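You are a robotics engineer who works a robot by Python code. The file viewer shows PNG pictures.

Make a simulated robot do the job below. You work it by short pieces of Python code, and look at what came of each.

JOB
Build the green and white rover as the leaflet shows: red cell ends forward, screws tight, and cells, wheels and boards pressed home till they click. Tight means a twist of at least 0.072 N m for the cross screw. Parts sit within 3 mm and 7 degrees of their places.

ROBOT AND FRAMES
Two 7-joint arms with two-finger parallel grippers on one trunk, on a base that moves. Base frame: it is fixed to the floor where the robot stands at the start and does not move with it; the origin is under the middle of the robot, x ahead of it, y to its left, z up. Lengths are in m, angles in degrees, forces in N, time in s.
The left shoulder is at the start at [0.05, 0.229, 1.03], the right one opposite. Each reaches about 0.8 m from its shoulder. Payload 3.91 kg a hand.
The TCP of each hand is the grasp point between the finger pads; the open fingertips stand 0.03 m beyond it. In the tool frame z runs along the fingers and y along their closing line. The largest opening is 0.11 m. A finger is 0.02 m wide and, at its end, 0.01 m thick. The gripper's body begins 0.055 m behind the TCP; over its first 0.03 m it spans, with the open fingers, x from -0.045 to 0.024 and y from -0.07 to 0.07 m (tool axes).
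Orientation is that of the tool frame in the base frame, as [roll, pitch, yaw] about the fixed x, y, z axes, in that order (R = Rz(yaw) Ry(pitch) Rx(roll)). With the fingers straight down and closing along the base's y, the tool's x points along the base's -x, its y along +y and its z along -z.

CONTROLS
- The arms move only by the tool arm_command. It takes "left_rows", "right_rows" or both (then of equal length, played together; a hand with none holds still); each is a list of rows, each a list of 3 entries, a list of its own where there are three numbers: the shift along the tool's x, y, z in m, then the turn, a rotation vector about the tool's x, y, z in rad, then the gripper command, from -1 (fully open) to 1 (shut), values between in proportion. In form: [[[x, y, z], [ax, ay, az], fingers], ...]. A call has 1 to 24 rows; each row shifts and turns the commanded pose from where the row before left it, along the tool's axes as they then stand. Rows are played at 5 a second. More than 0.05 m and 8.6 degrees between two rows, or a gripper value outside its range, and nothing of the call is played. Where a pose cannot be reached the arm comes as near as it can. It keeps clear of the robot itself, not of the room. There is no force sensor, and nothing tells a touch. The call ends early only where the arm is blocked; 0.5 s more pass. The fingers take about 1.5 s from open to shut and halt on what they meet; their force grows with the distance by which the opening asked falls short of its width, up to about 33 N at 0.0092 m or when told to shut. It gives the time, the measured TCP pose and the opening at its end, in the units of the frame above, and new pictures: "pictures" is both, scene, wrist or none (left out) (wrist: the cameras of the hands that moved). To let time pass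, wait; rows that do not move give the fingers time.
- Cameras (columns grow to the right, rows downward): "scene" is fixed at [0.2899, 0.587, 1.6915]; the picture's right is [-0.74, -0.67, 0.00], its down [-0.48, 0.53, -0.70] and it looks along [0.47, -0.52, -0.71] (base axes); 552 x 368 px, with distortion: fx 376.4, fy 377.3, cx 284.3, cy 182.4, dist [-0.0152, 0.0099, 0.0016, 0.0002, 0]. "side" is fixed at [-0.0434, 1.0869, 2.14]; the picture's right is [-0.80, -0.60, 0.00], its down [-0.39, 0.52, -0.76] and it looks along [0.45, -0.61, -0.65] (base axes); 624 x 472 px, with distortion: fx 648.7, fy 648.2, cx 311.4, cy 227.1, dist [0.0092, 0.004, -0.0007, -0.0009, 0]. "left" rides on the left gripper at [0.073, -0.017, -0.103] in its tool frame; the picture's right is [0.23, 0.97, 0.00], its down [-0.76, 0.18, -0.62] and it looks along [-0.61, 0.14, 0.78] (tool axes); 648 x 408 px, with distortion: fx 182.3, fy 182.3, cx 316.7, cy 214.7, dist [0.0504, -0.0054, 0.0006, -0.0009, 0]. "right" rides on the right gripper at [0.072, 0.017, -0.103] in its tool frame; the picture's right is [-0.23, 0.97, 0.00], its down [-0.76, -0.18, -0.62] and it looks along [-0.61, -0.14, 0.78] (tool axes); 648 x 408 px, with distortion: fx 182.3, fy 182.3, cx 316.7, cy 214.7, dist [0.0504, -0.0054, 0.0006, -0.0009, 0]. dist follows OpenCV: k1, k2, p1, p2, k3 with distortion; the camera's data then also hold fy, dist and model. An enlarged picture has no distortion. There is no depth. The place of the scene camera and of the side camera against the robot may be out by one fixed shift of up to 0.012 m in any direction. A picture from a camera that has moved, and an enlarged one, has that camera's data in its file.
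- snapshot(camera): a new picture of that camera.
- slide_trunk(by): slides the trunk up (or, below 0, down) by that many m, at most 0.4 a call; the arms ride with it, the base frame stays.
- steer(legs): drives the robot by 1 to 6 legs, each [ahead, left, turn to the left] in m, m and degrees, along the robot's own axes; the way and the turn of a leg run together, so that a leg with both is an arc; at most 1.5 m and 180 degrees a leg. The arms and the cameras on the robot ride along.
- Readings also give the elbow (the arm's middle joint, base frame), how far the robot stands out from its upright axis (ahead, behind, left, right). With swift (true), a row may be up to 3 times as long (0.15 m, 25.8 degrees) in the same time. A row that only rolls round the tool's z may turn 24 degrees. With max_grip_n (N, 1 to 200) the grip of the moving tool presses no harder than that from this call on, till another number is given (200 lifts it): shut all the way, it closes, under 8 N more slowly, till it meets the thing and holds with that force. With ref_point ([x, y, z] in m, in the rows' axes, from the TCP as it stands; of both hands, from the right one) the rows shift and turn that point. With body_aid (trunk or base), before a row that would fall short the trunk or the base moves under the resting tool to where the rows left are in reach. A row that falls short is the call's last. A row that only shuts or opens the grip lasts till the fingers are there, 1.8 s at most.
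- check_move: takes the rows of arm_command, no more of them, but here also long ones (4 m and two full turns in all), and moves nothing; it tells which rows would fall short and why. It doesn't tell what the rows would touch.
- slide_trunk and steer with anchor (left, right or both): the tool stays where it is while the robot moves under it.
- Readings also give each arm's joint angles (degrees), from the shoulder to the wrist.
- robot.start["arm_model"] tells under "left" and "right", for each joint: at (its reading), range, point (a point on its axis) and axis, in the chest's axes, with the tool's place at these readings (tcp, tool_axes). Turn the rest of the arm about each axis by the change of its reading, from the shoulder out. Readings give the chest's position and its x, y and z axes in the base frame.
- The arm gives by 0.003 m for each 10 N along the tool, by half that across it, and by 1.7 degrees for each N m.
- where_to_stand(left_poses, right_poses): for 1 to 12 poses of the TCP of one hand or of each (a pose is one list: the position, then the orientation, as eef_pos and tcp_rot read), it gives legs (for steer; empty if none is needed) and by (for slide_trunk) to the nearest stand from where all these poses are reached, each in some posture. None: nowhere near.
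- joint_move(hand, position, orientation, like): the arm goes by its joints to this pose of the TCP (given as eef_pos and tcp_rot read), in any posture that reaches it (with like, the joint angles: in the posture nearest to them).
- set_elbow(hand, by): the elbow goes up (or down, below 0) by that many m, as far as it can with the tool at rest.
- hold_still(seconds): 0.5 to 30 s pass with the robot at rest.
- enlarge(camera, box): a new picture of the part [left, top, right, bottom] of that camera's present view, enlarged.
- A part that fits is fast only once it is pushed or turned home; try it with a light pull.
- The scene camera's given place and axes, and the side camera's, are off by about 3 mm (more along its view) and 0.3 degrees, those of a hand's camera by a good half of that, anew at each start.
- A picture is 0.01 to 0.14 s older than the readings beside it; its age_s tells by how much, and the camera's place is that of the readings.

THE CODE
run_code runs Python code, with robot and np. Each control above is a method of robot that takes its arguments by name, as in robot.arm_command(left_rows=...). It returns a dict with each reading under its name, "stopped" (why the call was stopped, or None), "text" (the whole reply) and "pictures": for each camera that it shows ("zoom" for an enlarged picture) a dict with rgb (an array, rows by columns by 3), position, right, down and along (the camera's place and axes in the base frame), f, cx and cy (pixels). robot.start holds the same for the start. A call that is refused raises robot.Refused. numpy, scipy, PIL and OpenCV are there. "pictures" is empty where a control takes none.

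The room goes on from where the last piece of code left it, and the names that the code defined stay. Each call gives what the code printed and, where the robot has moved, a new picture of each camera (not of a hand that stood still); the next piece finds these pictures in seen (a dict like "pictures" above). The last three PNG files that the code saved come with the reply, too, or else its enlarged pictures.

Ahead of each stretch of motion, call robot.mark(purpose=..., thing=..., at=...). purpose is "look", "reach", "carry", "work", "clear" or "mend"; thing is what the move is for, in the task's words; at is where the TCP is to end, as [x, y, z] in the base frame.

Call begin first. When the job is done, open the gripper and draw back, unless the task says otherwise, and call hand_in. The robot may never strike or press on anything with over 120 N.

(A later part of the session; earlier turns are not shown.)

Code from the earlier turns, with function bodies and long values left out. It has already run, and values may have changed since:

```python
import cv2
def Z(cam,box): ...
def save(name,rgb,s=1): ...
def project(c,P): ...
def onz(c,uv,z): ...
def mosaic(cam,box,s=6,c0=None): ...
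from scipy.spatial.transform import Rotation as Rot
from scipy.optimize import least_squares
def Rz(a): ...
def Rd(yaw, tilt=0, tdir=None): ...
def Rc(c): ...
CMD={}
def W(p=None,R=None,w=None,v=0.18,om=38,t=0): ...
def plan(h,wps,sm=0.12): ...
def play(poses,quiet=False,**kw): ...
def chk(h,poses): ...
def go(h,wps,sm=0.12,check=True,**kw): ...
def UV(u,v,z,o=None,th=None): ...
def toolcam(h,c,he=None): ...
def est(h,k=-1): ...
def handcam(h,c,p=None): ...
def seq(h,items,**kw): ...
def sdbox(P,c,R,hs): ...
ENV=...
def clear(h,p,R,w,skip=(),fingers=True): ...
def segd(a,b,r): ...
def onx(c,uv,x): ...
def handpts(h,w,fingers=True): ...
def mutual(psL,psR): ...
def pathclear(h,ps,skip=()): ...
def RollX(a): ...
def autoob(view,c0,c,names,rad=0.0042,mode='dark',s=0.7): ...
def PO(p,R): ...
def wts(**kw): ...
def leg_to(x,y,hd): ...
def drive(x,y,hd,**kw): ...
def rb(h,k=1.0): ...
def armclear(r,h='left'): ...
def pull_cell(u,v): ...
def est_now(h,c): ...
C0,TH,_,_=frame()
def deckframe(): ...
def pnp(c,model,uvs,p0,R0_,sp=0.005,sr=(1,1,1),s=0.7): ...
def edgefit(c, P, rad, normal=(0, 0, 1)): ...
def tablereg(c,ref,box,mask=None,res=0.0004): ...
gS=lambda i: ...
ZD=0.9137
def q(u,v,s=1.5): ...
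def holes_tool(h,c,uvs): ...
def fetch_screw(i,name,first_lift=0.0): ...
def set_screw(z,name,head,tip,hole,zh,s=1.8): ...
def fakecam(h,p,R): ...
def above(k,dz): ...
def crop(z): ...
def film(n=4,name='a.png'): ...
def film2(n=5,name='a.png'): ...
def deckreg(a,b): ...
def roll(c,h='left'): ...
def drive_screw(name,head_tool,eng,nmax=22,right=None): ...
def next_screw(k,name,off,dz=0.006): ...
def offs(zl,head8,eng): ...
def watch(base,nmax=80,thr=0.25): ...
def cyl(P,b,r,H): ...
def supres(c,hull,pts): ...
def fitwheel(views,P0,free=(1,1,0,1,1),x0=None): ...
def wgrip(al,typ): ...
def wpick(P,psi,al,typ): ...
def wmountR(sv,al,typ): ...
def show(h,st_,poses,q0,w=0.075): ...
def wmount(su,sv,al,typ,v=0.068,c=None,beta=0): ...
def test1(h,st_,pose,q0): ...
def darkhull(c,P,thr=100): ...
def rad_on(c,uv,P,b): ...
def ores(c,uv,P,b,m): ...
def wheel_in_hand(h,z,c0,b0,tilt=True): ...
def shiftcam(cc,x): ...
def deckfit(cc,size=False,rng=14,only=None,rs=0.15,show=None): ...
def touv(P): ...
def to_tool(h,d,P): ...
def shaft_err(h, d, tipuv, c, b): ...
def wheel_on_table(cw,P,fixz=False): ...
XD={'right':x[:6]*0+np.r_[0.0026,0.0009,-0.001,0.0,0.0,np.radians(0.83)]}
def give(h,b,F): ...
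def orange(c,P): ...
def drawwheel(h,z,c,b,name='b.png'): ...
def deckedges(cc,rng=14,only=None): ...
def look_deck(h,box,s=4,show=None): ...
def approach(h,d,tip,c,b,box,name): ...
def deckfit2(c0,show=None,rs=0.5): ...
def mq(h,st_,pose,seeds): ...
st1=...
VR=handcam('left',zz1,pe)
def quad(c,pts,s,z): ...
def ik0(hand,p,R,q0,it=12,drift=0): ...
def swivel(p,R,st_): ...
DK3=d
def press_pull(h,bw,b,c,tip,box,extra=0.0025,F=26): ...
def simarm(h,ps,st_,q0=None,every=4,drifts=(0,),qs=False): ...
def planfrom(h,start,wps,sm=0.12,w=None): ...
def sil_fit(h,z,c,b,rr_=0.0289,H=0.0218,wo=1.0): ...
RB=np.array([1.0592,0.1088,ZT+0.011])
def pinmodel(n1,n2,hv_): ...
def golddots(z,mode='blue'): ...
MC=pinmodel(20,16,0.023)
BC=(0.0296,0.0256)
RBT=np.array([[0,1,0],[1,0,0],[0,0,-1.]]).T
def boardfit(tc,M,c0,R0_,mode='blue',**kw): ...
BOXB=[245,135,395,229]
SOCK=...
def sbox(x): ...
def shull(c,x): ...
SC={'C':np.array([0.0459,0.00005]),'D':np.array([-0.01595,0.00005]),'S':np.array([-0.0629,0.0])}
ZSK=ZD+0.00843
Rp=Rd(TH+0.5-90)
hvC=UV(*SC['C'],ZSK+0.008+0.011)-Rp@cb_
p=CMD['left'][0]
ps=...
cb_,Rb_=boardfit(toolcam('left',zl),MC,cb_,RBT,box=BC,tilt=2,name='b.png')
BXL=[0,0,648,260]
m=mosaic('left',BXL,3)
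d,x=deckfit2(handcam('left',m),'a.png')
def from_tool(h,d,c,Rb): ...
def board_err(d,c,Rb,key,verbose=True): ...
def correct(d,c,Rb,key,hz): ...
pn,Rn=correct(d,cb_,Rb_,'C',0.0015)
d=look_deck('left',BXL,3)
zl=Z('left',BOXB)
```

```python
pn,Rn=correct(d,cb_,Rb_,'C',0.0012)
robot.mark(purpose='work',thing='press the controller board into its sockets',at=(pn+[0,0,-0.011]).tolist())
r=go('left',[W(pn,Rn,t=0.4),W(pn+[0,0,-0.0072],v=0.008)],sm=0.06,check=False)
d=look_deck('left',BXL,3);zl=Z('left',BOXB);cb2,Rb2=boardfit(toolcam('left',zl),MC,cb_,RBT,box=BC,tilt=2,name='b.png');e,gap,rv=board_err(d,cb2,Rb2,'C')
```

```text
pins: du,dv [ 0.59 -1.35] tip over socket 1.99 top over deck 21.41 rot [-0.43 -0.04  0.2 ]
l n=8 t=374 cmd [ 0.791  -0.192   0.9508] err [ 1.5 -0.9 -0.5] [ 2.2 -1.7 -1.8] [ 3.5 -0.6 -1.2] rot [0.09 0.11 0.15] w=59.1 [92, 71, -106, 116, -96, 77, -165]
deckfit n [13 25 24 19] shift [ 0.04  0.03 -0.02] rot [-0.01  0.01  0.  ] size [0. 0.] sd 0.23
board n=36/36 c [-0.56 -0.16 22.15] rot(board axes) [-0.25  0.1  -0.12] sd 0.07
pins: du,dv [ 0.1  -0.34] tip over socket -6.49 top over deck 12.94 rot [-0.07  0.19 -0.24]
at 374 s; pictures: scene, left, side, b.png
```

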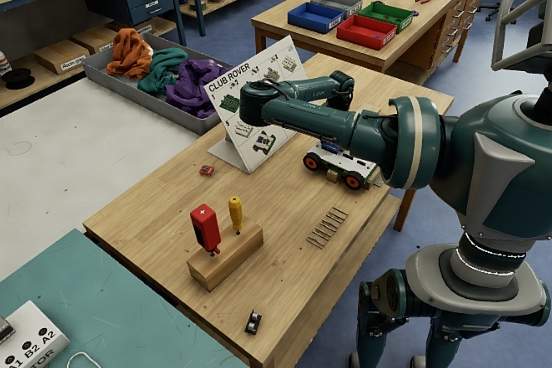

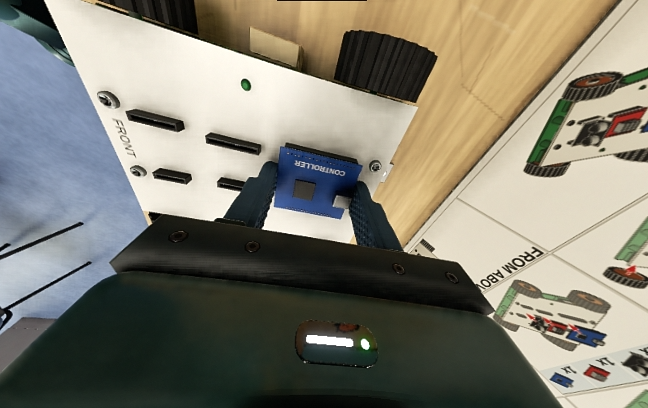

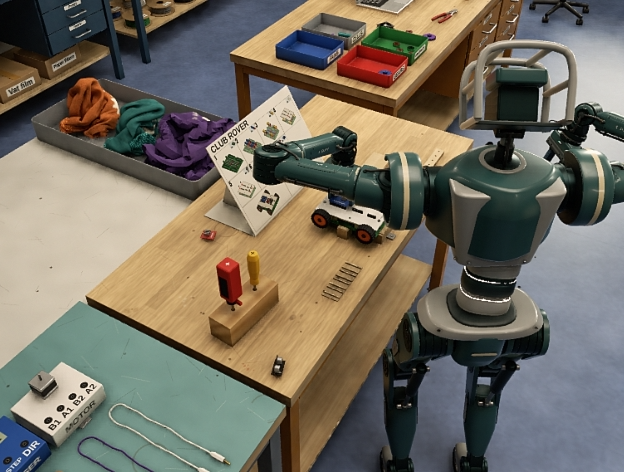

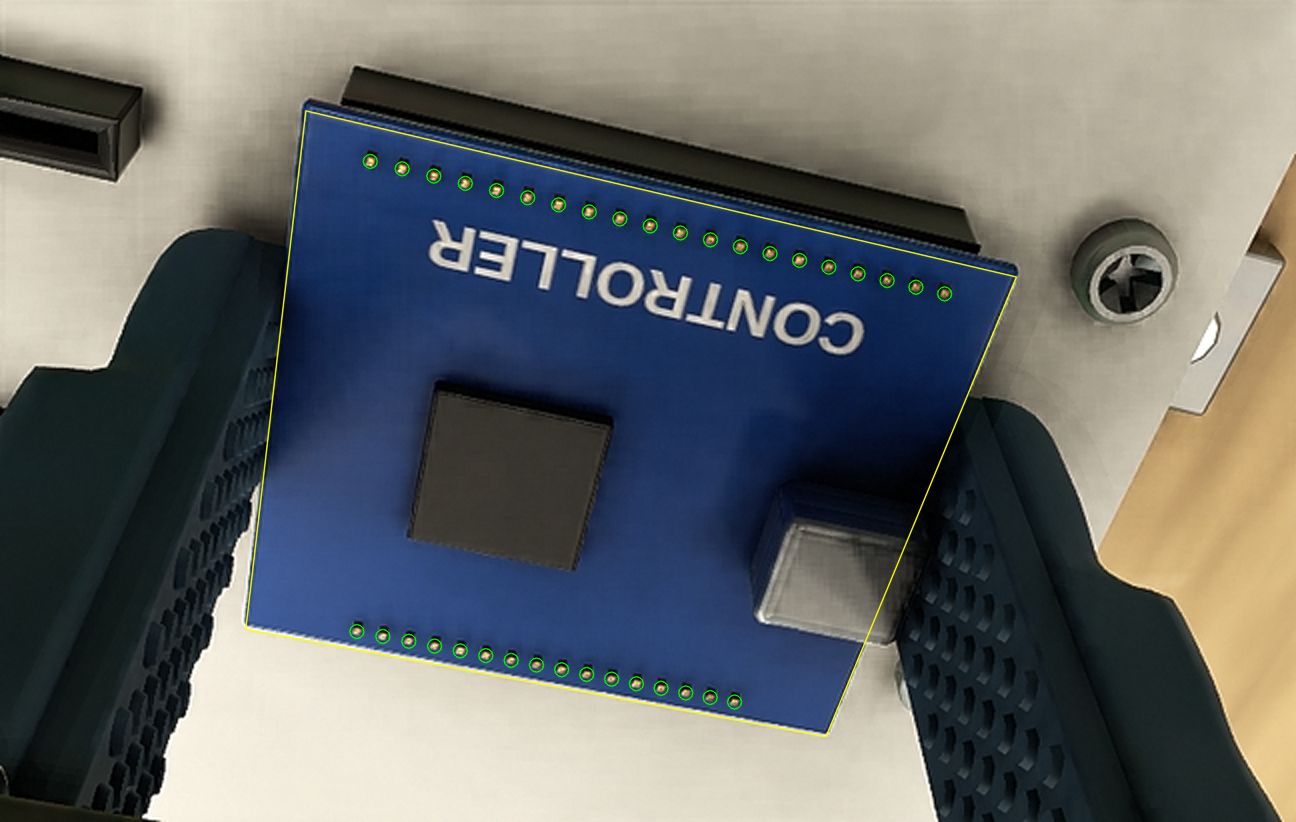

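```python
def bstate(M,c,key,box,mode='blue',R0_=None,name='b.png'):
    d=look_deck('left',BXL,3);z=Z('left',BOXB);c2_,R2_=boardfit(toolcam('left',z),M,c,RBT if R0_ is None else R0_,mode,box=box,tilt=3,name=name);board_err(d,c2_,R2_,key)
    print('lag z %.1f'%((est('left')[0]-CMD['left'][0])[2]*1e3));return c2_,R2_
p0=CMD['left'][0].copy()
r=go('left',[W(p0+[0,0,-0.002],t=0.3),W(p0+[0,0,-0.0098],t=1.0),W(t=0.3)],sm=0.06,check=False)
cb2,Rb2=bstate(MC,cb_,'C',BC)
```

```text
l n=9 t=376 cmd [ 0.791 -0.192  0.941] err [ 1.5 -0.8  9.2] [ 1.3 -1.1  7.7] [ 2.5 -1.8  6.9] rot [-0.21  0.07 -0.05] w=59.1 [91, 71, -106, 116, -96, 77, -165]
deckfit n [13 25 24 19] shift [ 0.01  0.01 -0.  ] rot [-0.  0.  0.] size [0. 0.] sd 0.24
board n=36/36 c [-0.56 -0.15 22.11] rot(board axes) [-0.1   0.11 -0.11] sd 0.06
pins: du,dv [ 0.08 -0.34] tip over socket -6.46 top over deck 12.97 rot [-0.03  0.13 -0.22]
lag z 8.0
at 376 s; pictures: scene, side, b.png
```

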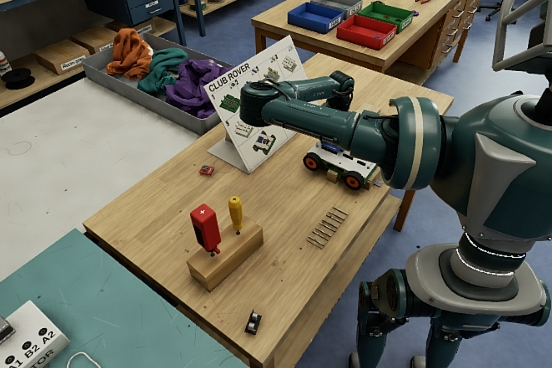

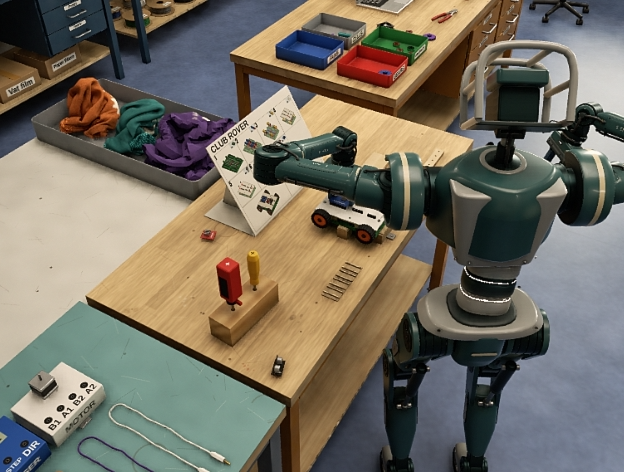

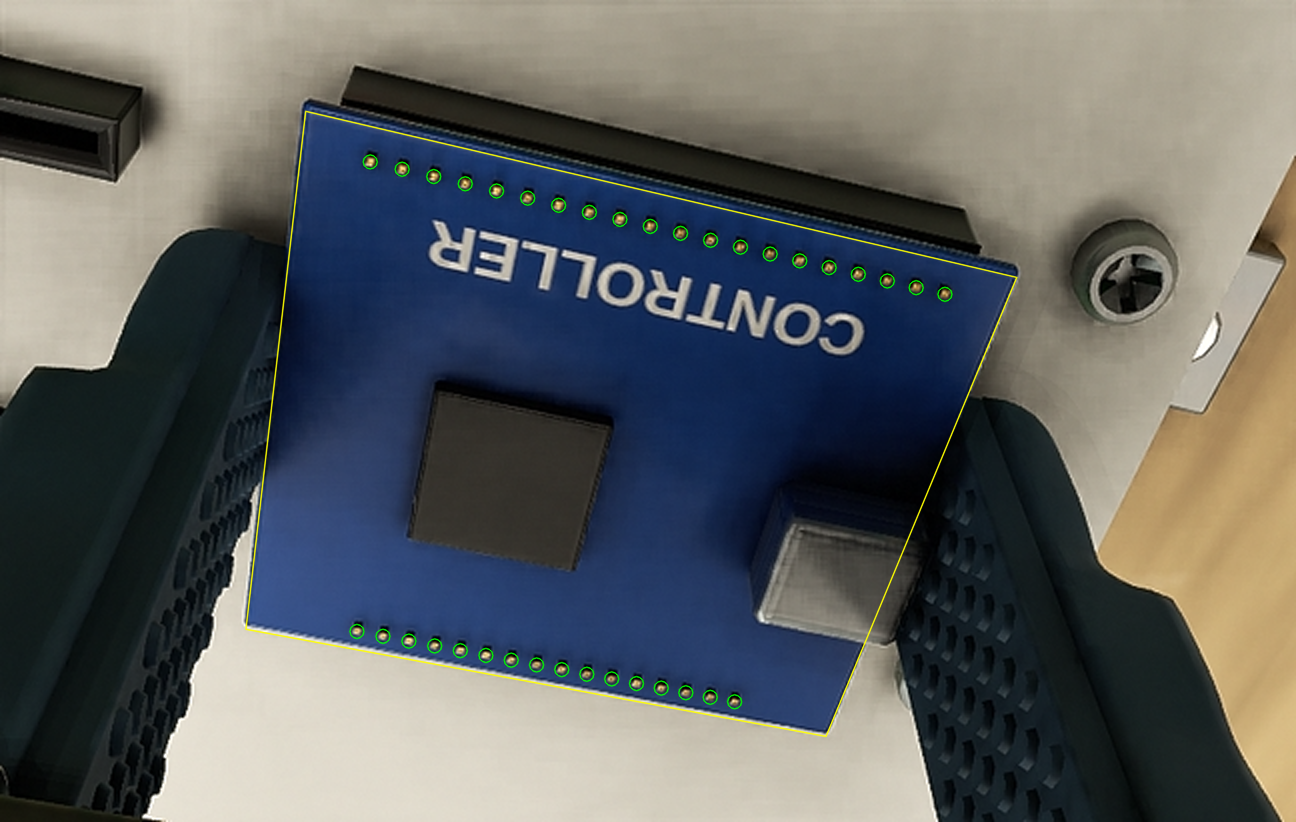

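```python
def pull(p0,dz=0.006):
    R=CMD['left'][1]
    go('left',[W(p0,t=0.5)],sm=0.05,check=False)
    play({'left':[(p0,R,0.0)]*3+plan('left',[W(p0+[0,0,dz],v=0.012)],sm=0.05)},max_grip_n=3)
pull(p0)
cb3,Rb3=bstate(MC,cb_+[0,0,0.002],'C',BC)
```

```text
l n=4 t=377 cmd [ 0.791  -0.192   0.9508] err [ 1.5 -0.8 -0.6] [ 1.5 -0.8 -1.3] [ 2.5 -1.8 -2.8] rot [-0.11  0.09 -0.05] w=59.1 [91, 71, -106, 117, -96, 77, -165]
l n=7 t=379 cmd [ 0.791  -0.192   0.9568] err [ 1.3  0.6 -3.3] [ 1.7 -0.1 -3.9] [ 3.1 -0.6 -2.7] rot [ 0.07  0.21 -0.05] w=59.8 [94, 71, -108, 117, -95, 77, -165]
deckfit n [13 25 24 19] shift [-0.07 -0.05  0.04] rot [ 0.02 -0.02 -0.  ] size [0. 0.] sd 0.24
board n=16/36 c [-1.17 -0.05 25.59] rot(board axes) [ 0.   -0.09  0.01] sd 0.05
pins: du,dv [ 0.09 -0.33] tip over socket -6.53 top over deck 12.90 rot [ 0.12  0.04 -0.13]
lag z -3.3
at 379 s; pictures: scene, left, side, b.png
```

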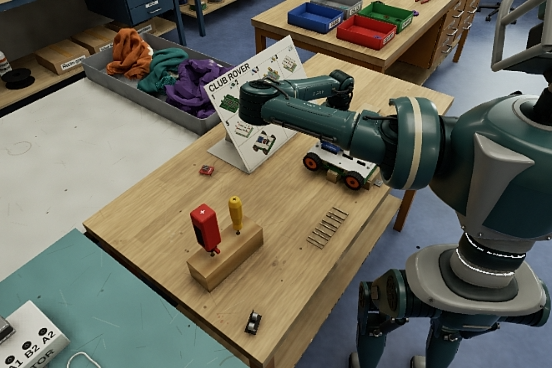

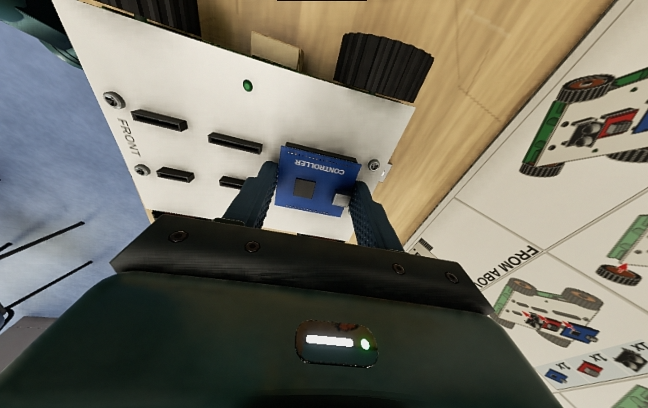

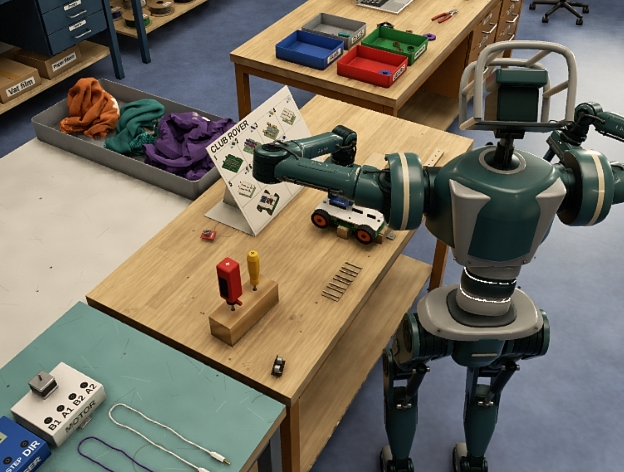

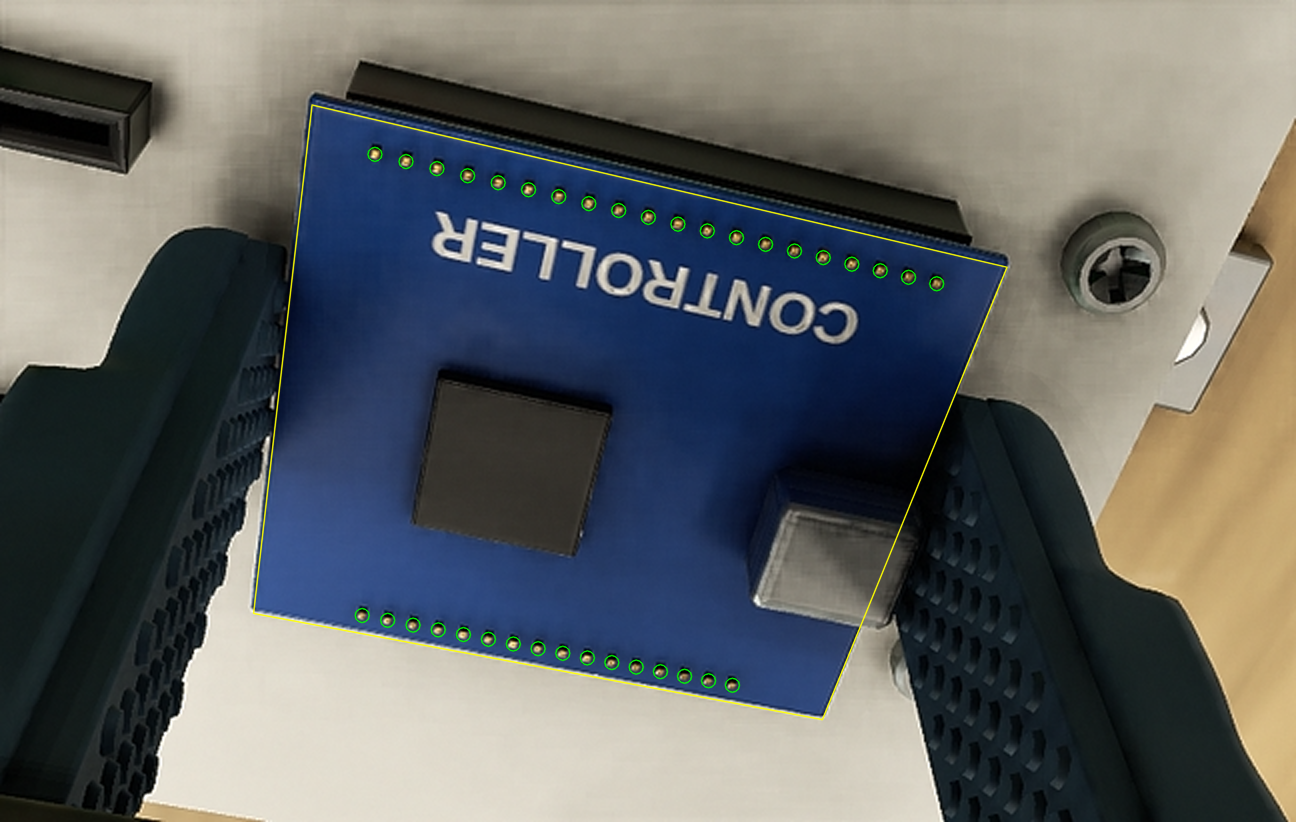

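```python
RBR=Rz(115.8)
def inb(P): return (RBR.T@(P-RB)*1e3).round(1)
print('base',inb(onz(VR,q(527,298,1.8),RB[2])),inb(onz(VR,q(620,463,1.8),RB[2])))
for h_ in(0.008,0.01,0.012): print(h_,[inb(onz(VR,q(*a,1.8),RB[2]+h_)).tolist() for a in[(318,313),(448,298),(551,472),(422,486)]])
print([inb(onz(VR,q(*a,1.8),RB[2]+0.0005)).tolist() for a in[(595,238),(738,501),(343,303),(460,493)]])
```

```text
base [-8.8  4.3  0. ] [8.7 4.2 0. ]
0.008 [[-9.0, -13.9, 8.0], [-9.1, 2.1, 8.0], [8.9, 2.2, 8.0], [9.0, -14.3, 8.0]]
0.01 [[-8.9, -12.1, 10.0], [-9.0, 3.8, 10.0], [8.9, 4.0, 10.0], [9.0, -12.4, 10.0]]
0.012 [[-8.7, -10.2, 12.0], [-8.9, 5.6, 12.0], [8.9, 5.8, 12.0], [9.0, -10.5, 12.0]]
[[-13.9, 16.6, 0.5], [14.0, 16.6, 0.5], [-10.1, -17.4, 0.5], [10.2, -17.2, 0.5]]
at 379 s; pictures: none, as the robot has not moved
```

```python
RB=RB+RBR@[0,-0.00035,0];tl=20;RD_=Rd(115.8,tl,295.8)
RBD=RD_.T@RBR;cD=np.array([0,0,0.03])-RBD@np.array([-0.0025,-0.0036,0.0013+0.01*np.sin(np.radians(tl))]);gD_=RB-RD_@cD;print(cD*1e3,RBD.round(2),gD_)
ENV['stand']=(np.array([1.09,-0.17,0.92]),Rz(5),np.array([0.08,0.21,0.07]))
pL,RLm=CMD['left'];zax=RD_[:,2]
ps=planfrom('left',(pL,RLm),[W(pL+[0,0,0.035],v=0.08),W([0.87,0.04,1.03],Rd(20),0.04,om=40),W([0.97,0.17,1.0],Rd(100,10,295.8),0.034,om=40),W(gD_-zax*0.06+[0,0.012,0],RD_,om=40),W(gD_-zax*0.025,v=0.07)],w=0.07)
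print(len(ps),chk('left',ps)[:200],pathclear('left',ps),clear('left',gD_,RD_,0.03));qe=simarm('left',ps+[(gD_,RD_,0.03)],st1)
Rp=Rd(TH+1.2,tl,TH+181.2);hvD=UV(*SC['D'],ZSK+0.007+0.011)-Rp@cD
ps2=planfrom('left',(gD_,RD_),[W(gD_-zax*0.04+[0,0.012,0.005],v=0.08),W([0.94,0.15,0.99],Rd(100,10,280),om=40),W([0.80,-0.05,1.02],Rd(35,10,215),om=40),W(hvD+[0,0.01,0.03],Rp,om=40),W(hvD,v=0.05)],w=0.016)
print(len(ps2),pathclear('left',ps2));simarm('left',ps2,st1,qe)
```

```text
[-3.9636  3.6    33.5805] [[-0.94 -0.    0.34]
 [ 0.    1.   -0.  ]
 [-0.34 -0.   -0.94]] [1.0594 0.1175 0.893 ]
33 every row is in reach {'leaflet': 27, 'red': 137, 'yellow': 118, 'block': 132, 'table': 36, 'rover': 15, 'stand': 51} {'leaflet': 27, 'red': 195, 'yellow': 187, 'block': 180, 'table': 12, 'rover': 276, 'stand': 26}
  min (45, 'red') [149, 130, 97, 66, 62, 60, 50, 55, 63, 71] err 0.1 end [114, 93, -145, 54, -52, 54, -65] [0.76 0.2  1.19] margins [52, 30, 2, 22, 70, 18, 7]
25 {'leaflet': 28, 'red': 131, 'yellow': 95, 'block': 122, 'table': 15, 'rover': 25, 'stand': 29}
  min (41, 'red') [70, 49, 48, 58, 74, 153, 160, 160] err 0.0 end [100, 70, -114, 115, -72, 72, -83] [0.81 0.1  1.22] margins [53, 27, 3, 19, 74, 23, 89]
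at 379 s; pictures: scene, side
```

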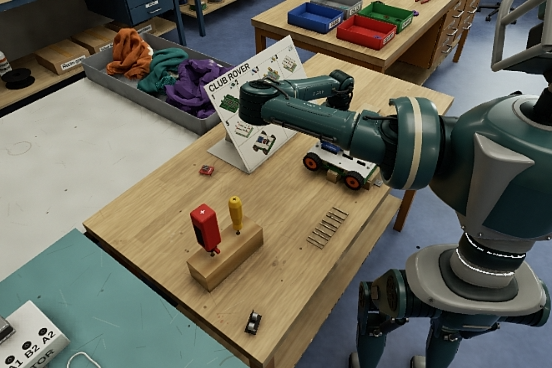

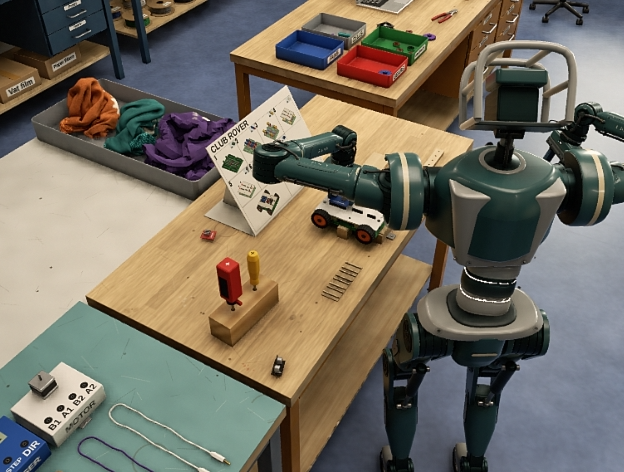

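```python
robot.mark(purpose='clear',thing='controller board',at=(pL+[0,0,0.035]).tolist())
play({'left':[(pL+[0,0,-0.001],RLm,0.07)]},max_grip_n=200,quiet=True)
ps=plan('left',[W(pL+[0,0,0.035],v=0.08),W([0.87,0.04,1.03],Rd(20),0.04,om=41),W([0.97,0.17,1.0],Rd(100,10,295.8),0.034,om=41),W(gD_-zax*0.06+[0,0.012,0],RD_,om=40),W(gD_-zax*0.025,v=0.07)])
robot.mark(purpose='reach',thing='red driver board',at=gD_.tolist())
r=play({'left':ps});print(armclear(r))
MD_=pinmodel(12,9,0.017);BD=(0.0176,0.01965)
BOXD=[265,115,373,183];zl=Z('left',BOXD);pe,Re=est('left');save('b.png',zl['rgb'],2)
cd_,Rd_=boardfit(toolcam('left',zl),MD_,Re.T@(RB-pe),RBD,'red',box=BD);print(Re.T@(RB-pe)*1e3)
```

```text
l n=16 t=383 cmd [0.8695 0.0366 1.0288] err [ 1.4 -0.4  0.1] [ 1.9  0.2 -0.5] [ 4.3  0.4 -1.1] rot [-0.25  0.15  0.44] w=40.5 [104, 112, -98, 115, -92, 97, -106]
l n=17 t=387 cmd [1.0557 0.1252 0.9165] err [ 1.8 -0.8 -2.2] [ 1.1  0.8 -1.6] [ 0.6  1.7 -3.5] rot [ 0.  -0.   0.2] w=34.7 [109, 97, -131, 58, -62, 60, -61]
({'red': 78, 'yellow': 81, 'leaflet': 331, 'table': 281}, {'red': 68, 'yellow': 62, 'leaflet': 94, 'table': 185})
board n=18/21 c [-2.76  4.38 56.78] rot(board axes) [-0.08 -0.14  0.39] sd 0.11
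[-3.1167  4.9142 56.2858]
at 387 s; pictures: scene, left, side, b.png, a.png
```

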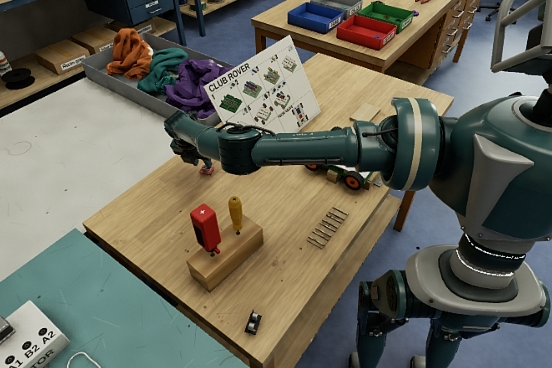

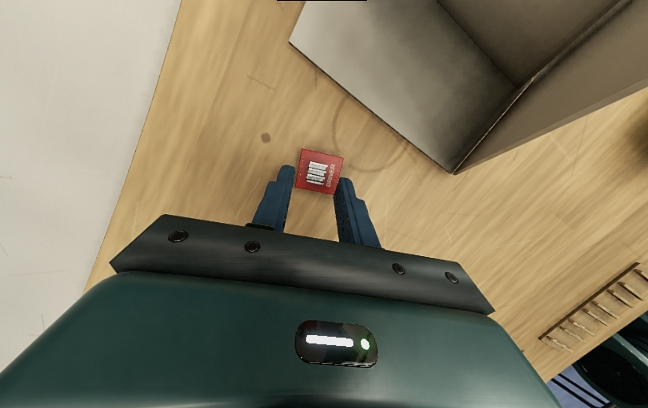

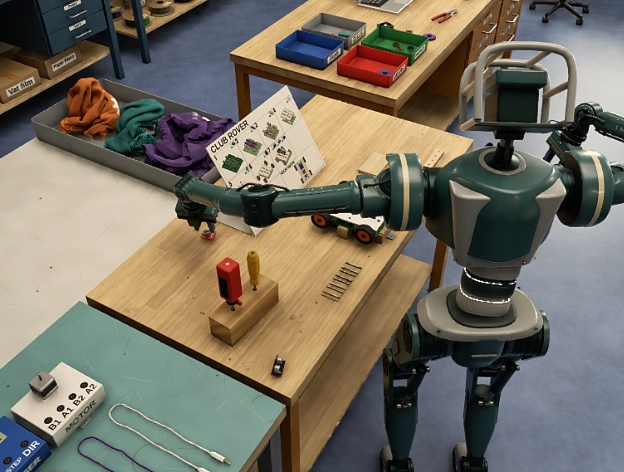

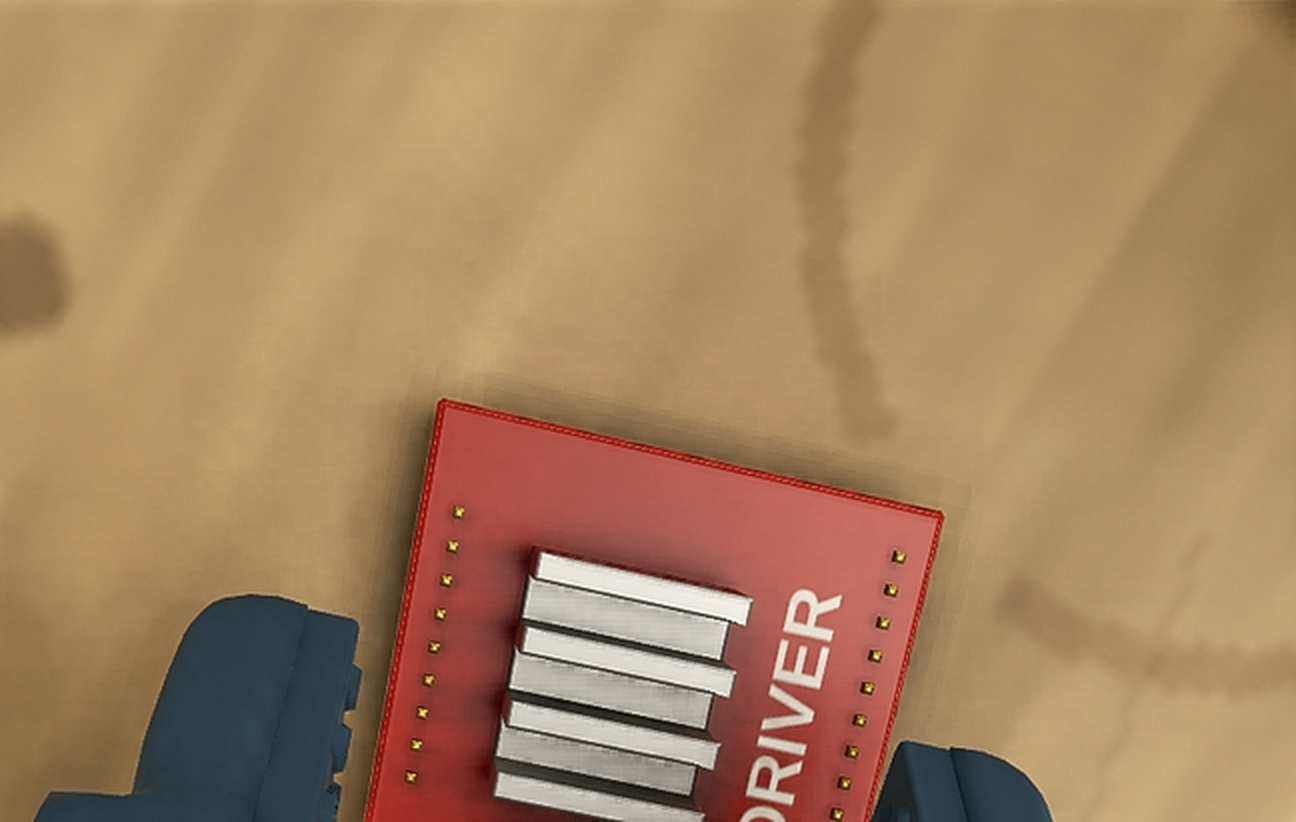

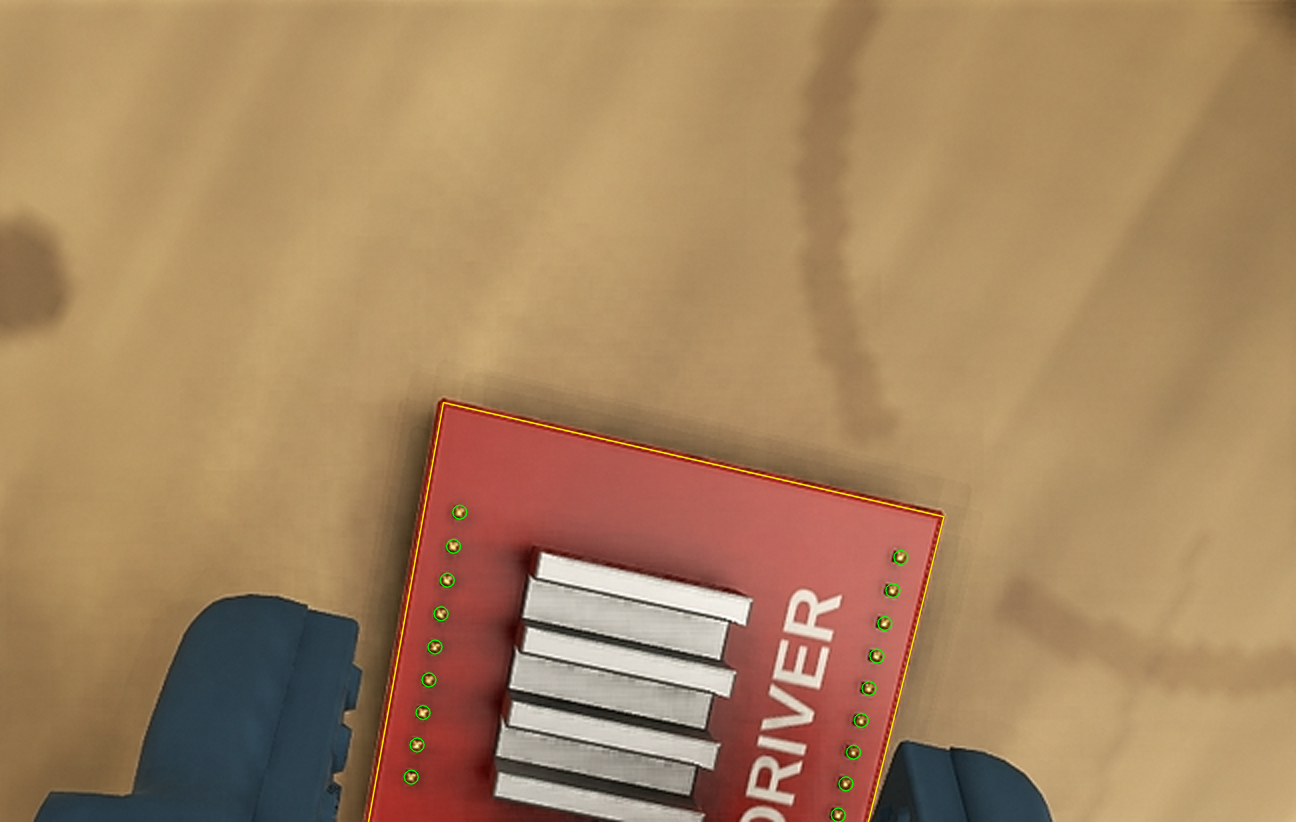

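```python
p,R=CMD['left'];g=p+R@(cd_-cD)+[0,0,0.0003];print((g-p)*1e3)
r=seq('left',[[W(g-R[:,2]*0.008,w=0.03,v=0.03),W(g,w=0.026,v=0.015)],0.0])
BOXD=[262,150,370,218];zl=Z('left',BOXD);save('b.png',zl['rgb'],2)
cd_,Rd_=boardfit(toolcam('left',zl),MD_,cD,RBD,'red',box=BD,tilt=0.5);print(cD*1e3)
```

```text
[  3.242   -8.5009 -21.0911]
l n=8 t=389 cmd [1.0589 0.1167 0.8954] err [ 1.1  0.4 -1.3] [ 0.7  0.8 -1. ] [ 1.3  1.  -1.5] rot [0.18 0.09 0.1 ] w=15.7 [105, 92, -138, 55, -50, 54, -65]
board n=2/21 c [-3.77  2.52 32.72] rot(board axes) [-0.    0.    0.04] sd 0.0
[-3.9636  3.6    33.5805]
at 389 s; pictures: scene, left, side, b.png, a.png
```

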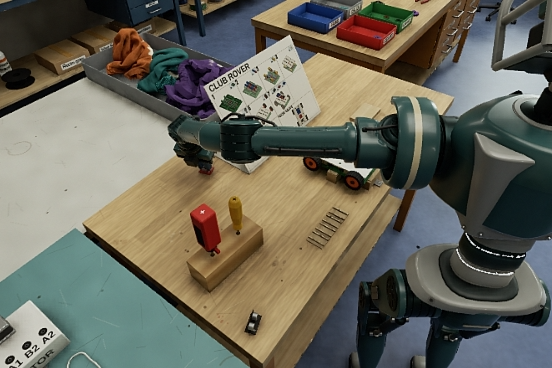

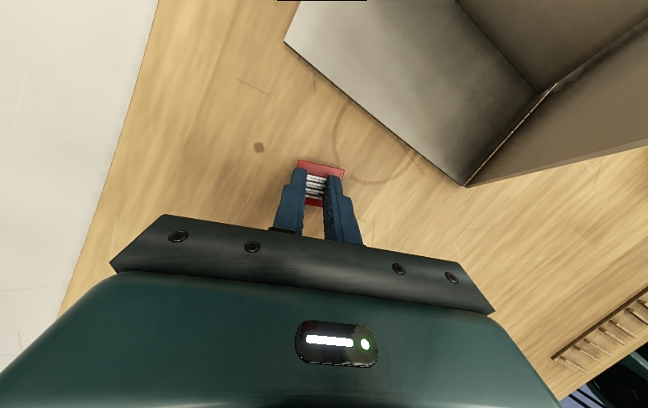

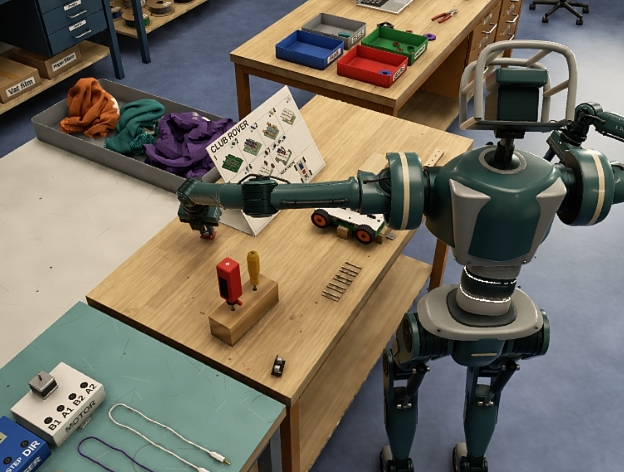

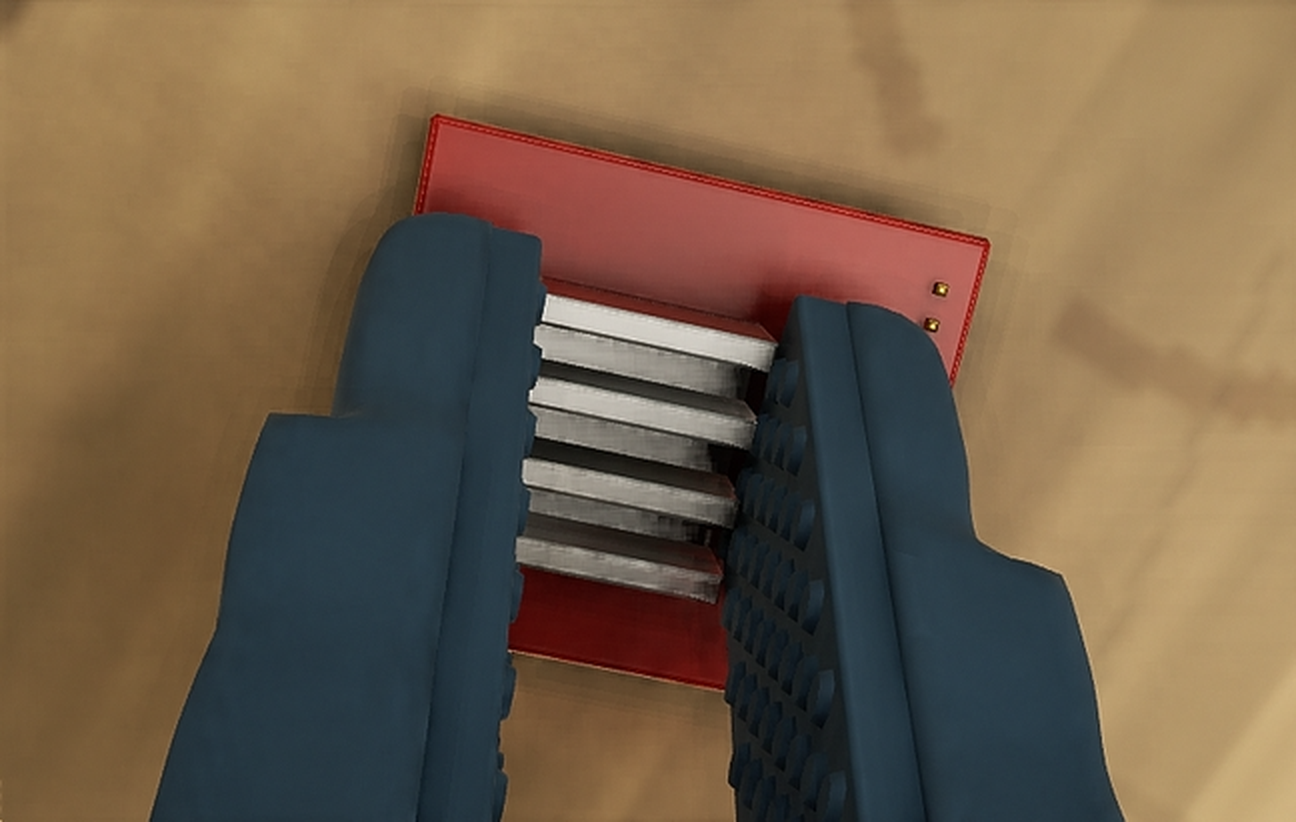

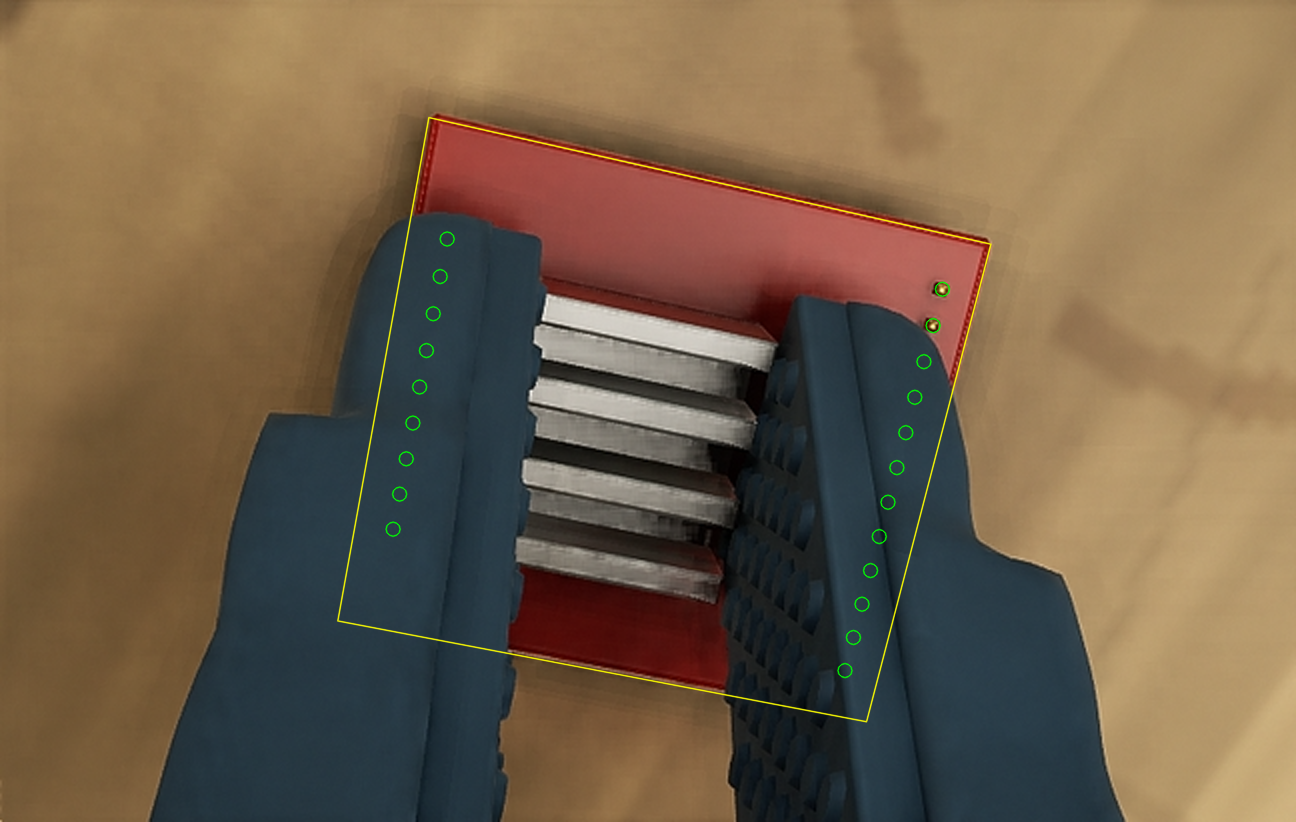

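```python
def fitpts(tc,pts,lines,c0,R0_,tilt=0.4):
    pr=lambda x,M:project(tc,x[:3]+np.array(M)@(Rot.from_rotvec(x[3:]).as_matrix()@R0_).T)
    def f(x):
        out=[(pr(x,[m])[0]-uv)/0.5 for m,uv in pts]
        for m1,m2,uv in lines:
            a,b=pr(x,[m1,m2]);t=(b-a)/np.linalg.norm(b-a);out.append([((uv[0]-a[0])*t[1]-(uv[1]-a[1])*t[0])/0.7])
        return np.r_[np.concatenate(out),(R0_.T@x[3:])[:2]/np.radians(tilt)]
    s=least_squares(f,np.r_[c0,0,0,0],x_scale=[1e-3]*3+[0.01]*3);print('c',(s.x[:3]*1e3).round(2),'rot',np.degrees(R0_.T@s.x[3:]).round(2),s.fun.round(1));return s.x[:3],Rot.from_rotvec(s.x[3:]).as_matrix()@R0_
a_,b_=BD
cd_,Rd_=fitpts(toolcam('left',zl),[([-a_,-b_,0],np.array(q(435,119,2))),([-a_,b_,0],np.array(q(990,244,2))),(MD_[0],np.array(q(941,289,2))),(MD_[1],np.array(q(932,325,2)))],
  [([a_,-b_,0],[a_,b_,0],q(510,649,2)),([a_,-b_,0],[a_,b_,0],q(724,689,2)),([-a_,-b_,0],[a_,-b_,0],q(418,210,2)),([-a_,b_,0],[a_,b_,0],q(952,383,2))],cD,RBD)
ZD_REF=zl
Rp=Rd(TH+1.2,tl,TH+181.2);hvD=UV(*SC['D'],ZSK+0.007+0.011)-Rp@cd_+[-0.001,0.001,0.001];g=CMD['left'][0]
ps=plan('left',[W(g-zax*0.04+[0,0.012,0.005],v=0.08),W([0.94,0.15,0.99],Rd(100,10,280),om=40),W([0.80,-0.05,1.02],Rd(35,10,215),om=41,v=0.2),W(hvD+[0,0.01,0.03],Rp,om=40),W(hvD,v=0.05)])
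print(len(ps),chk('left',ps)[:200],pathclear('left',ps));simarm('left',ps,st1)
```

```text
c [-4.55  2.92 34.47] rot [-0.08 -0.05 -0.01] [-0.4  0.  -0.7  0.5  0.4 -0.1  0.2 -0.2 -0.6  0.1 -0.  -0.8 -0.2 -0.1]
24 every row is in reach {'leaflet': 26, 'red': 132, 'yellow': 95, 'block': 122, 'table': 18, 'rover': 27, 'stand': 32}
  min (49, 'red') [72, 54, 58, 66, 94, 149, 152] err 0.0 end [96, 71, -108, 115, -73, 74, -82] [0.81 0.1  1.22] margins [61, 28, 11, 19, 76, 25, 90]
at 389 s; pictures: scene, side
```

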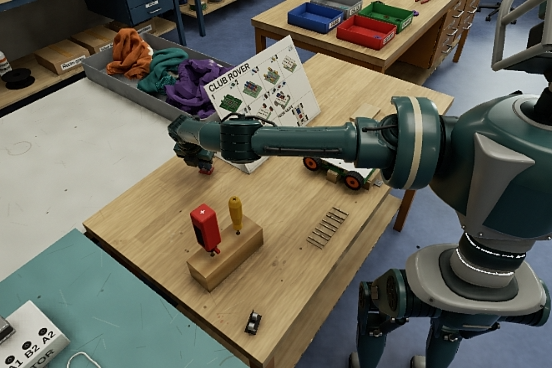

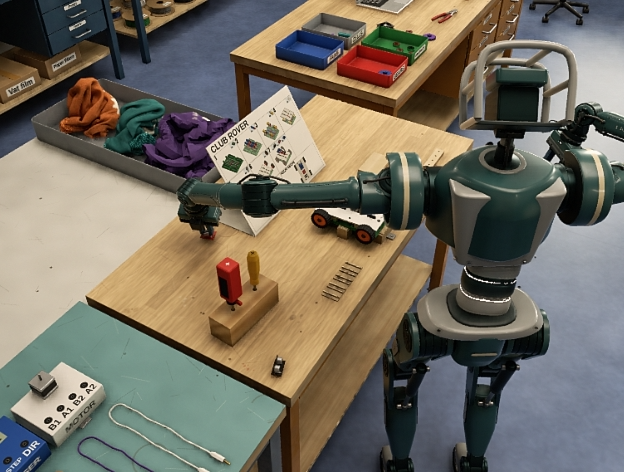

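```python
robot.mark(purpose='carry',thing='red driver board to its sockets',at=hvD.tolist())
r=play({'left':ps})
zl=Z('left',BOXD);save('b.png',np.hstack([ZD_REF['rgb'][:,150:550],zl['rgb'][:,150:550]]),2)
BXL=[100,0,540,260];m=mosaic('left',BXL,3);d,x=deckfit2(shiftcam(handcam('left',m),np.r_[0,0,0,0,0,np.radians(-1.2)]),'a.png');XD['left']=x+np.r_[0,0,0,0,0,np.radians(-1.2)];print(x[:3]*1e3,np.degrees(x[3:]))
board_err(d,cd_,Rd_,'D')
```

```text
l n=24 t=394 cmd [ 0.7383 -0.2024  0.9751] err [ 0.7  0.7 -1.9] [ 0.   0.1 -0.7] [ 2.7 -0.2 -0.6] rot [ 0.07  0.21 -0.06] w=15.6 [87, 72, -98, 115, -75, 76, -82]
deckfit n [ 0 25 17 18] shift [-0.02  0.04 -0.  ] rot [-0.01 -0.   -0.  ] size [0. 0.] sd 0.1
[-0.2968  0.1285 -0.4691] [-0.0077  0.0524 -0.0697]
pins: du,dv [0.11 0.78] tip over socket 6.46 top over deck 25.89 rot [-0.13  0.16 -0.14]
at 394 s; pictures: scene, left, side, b.png, a.png
```

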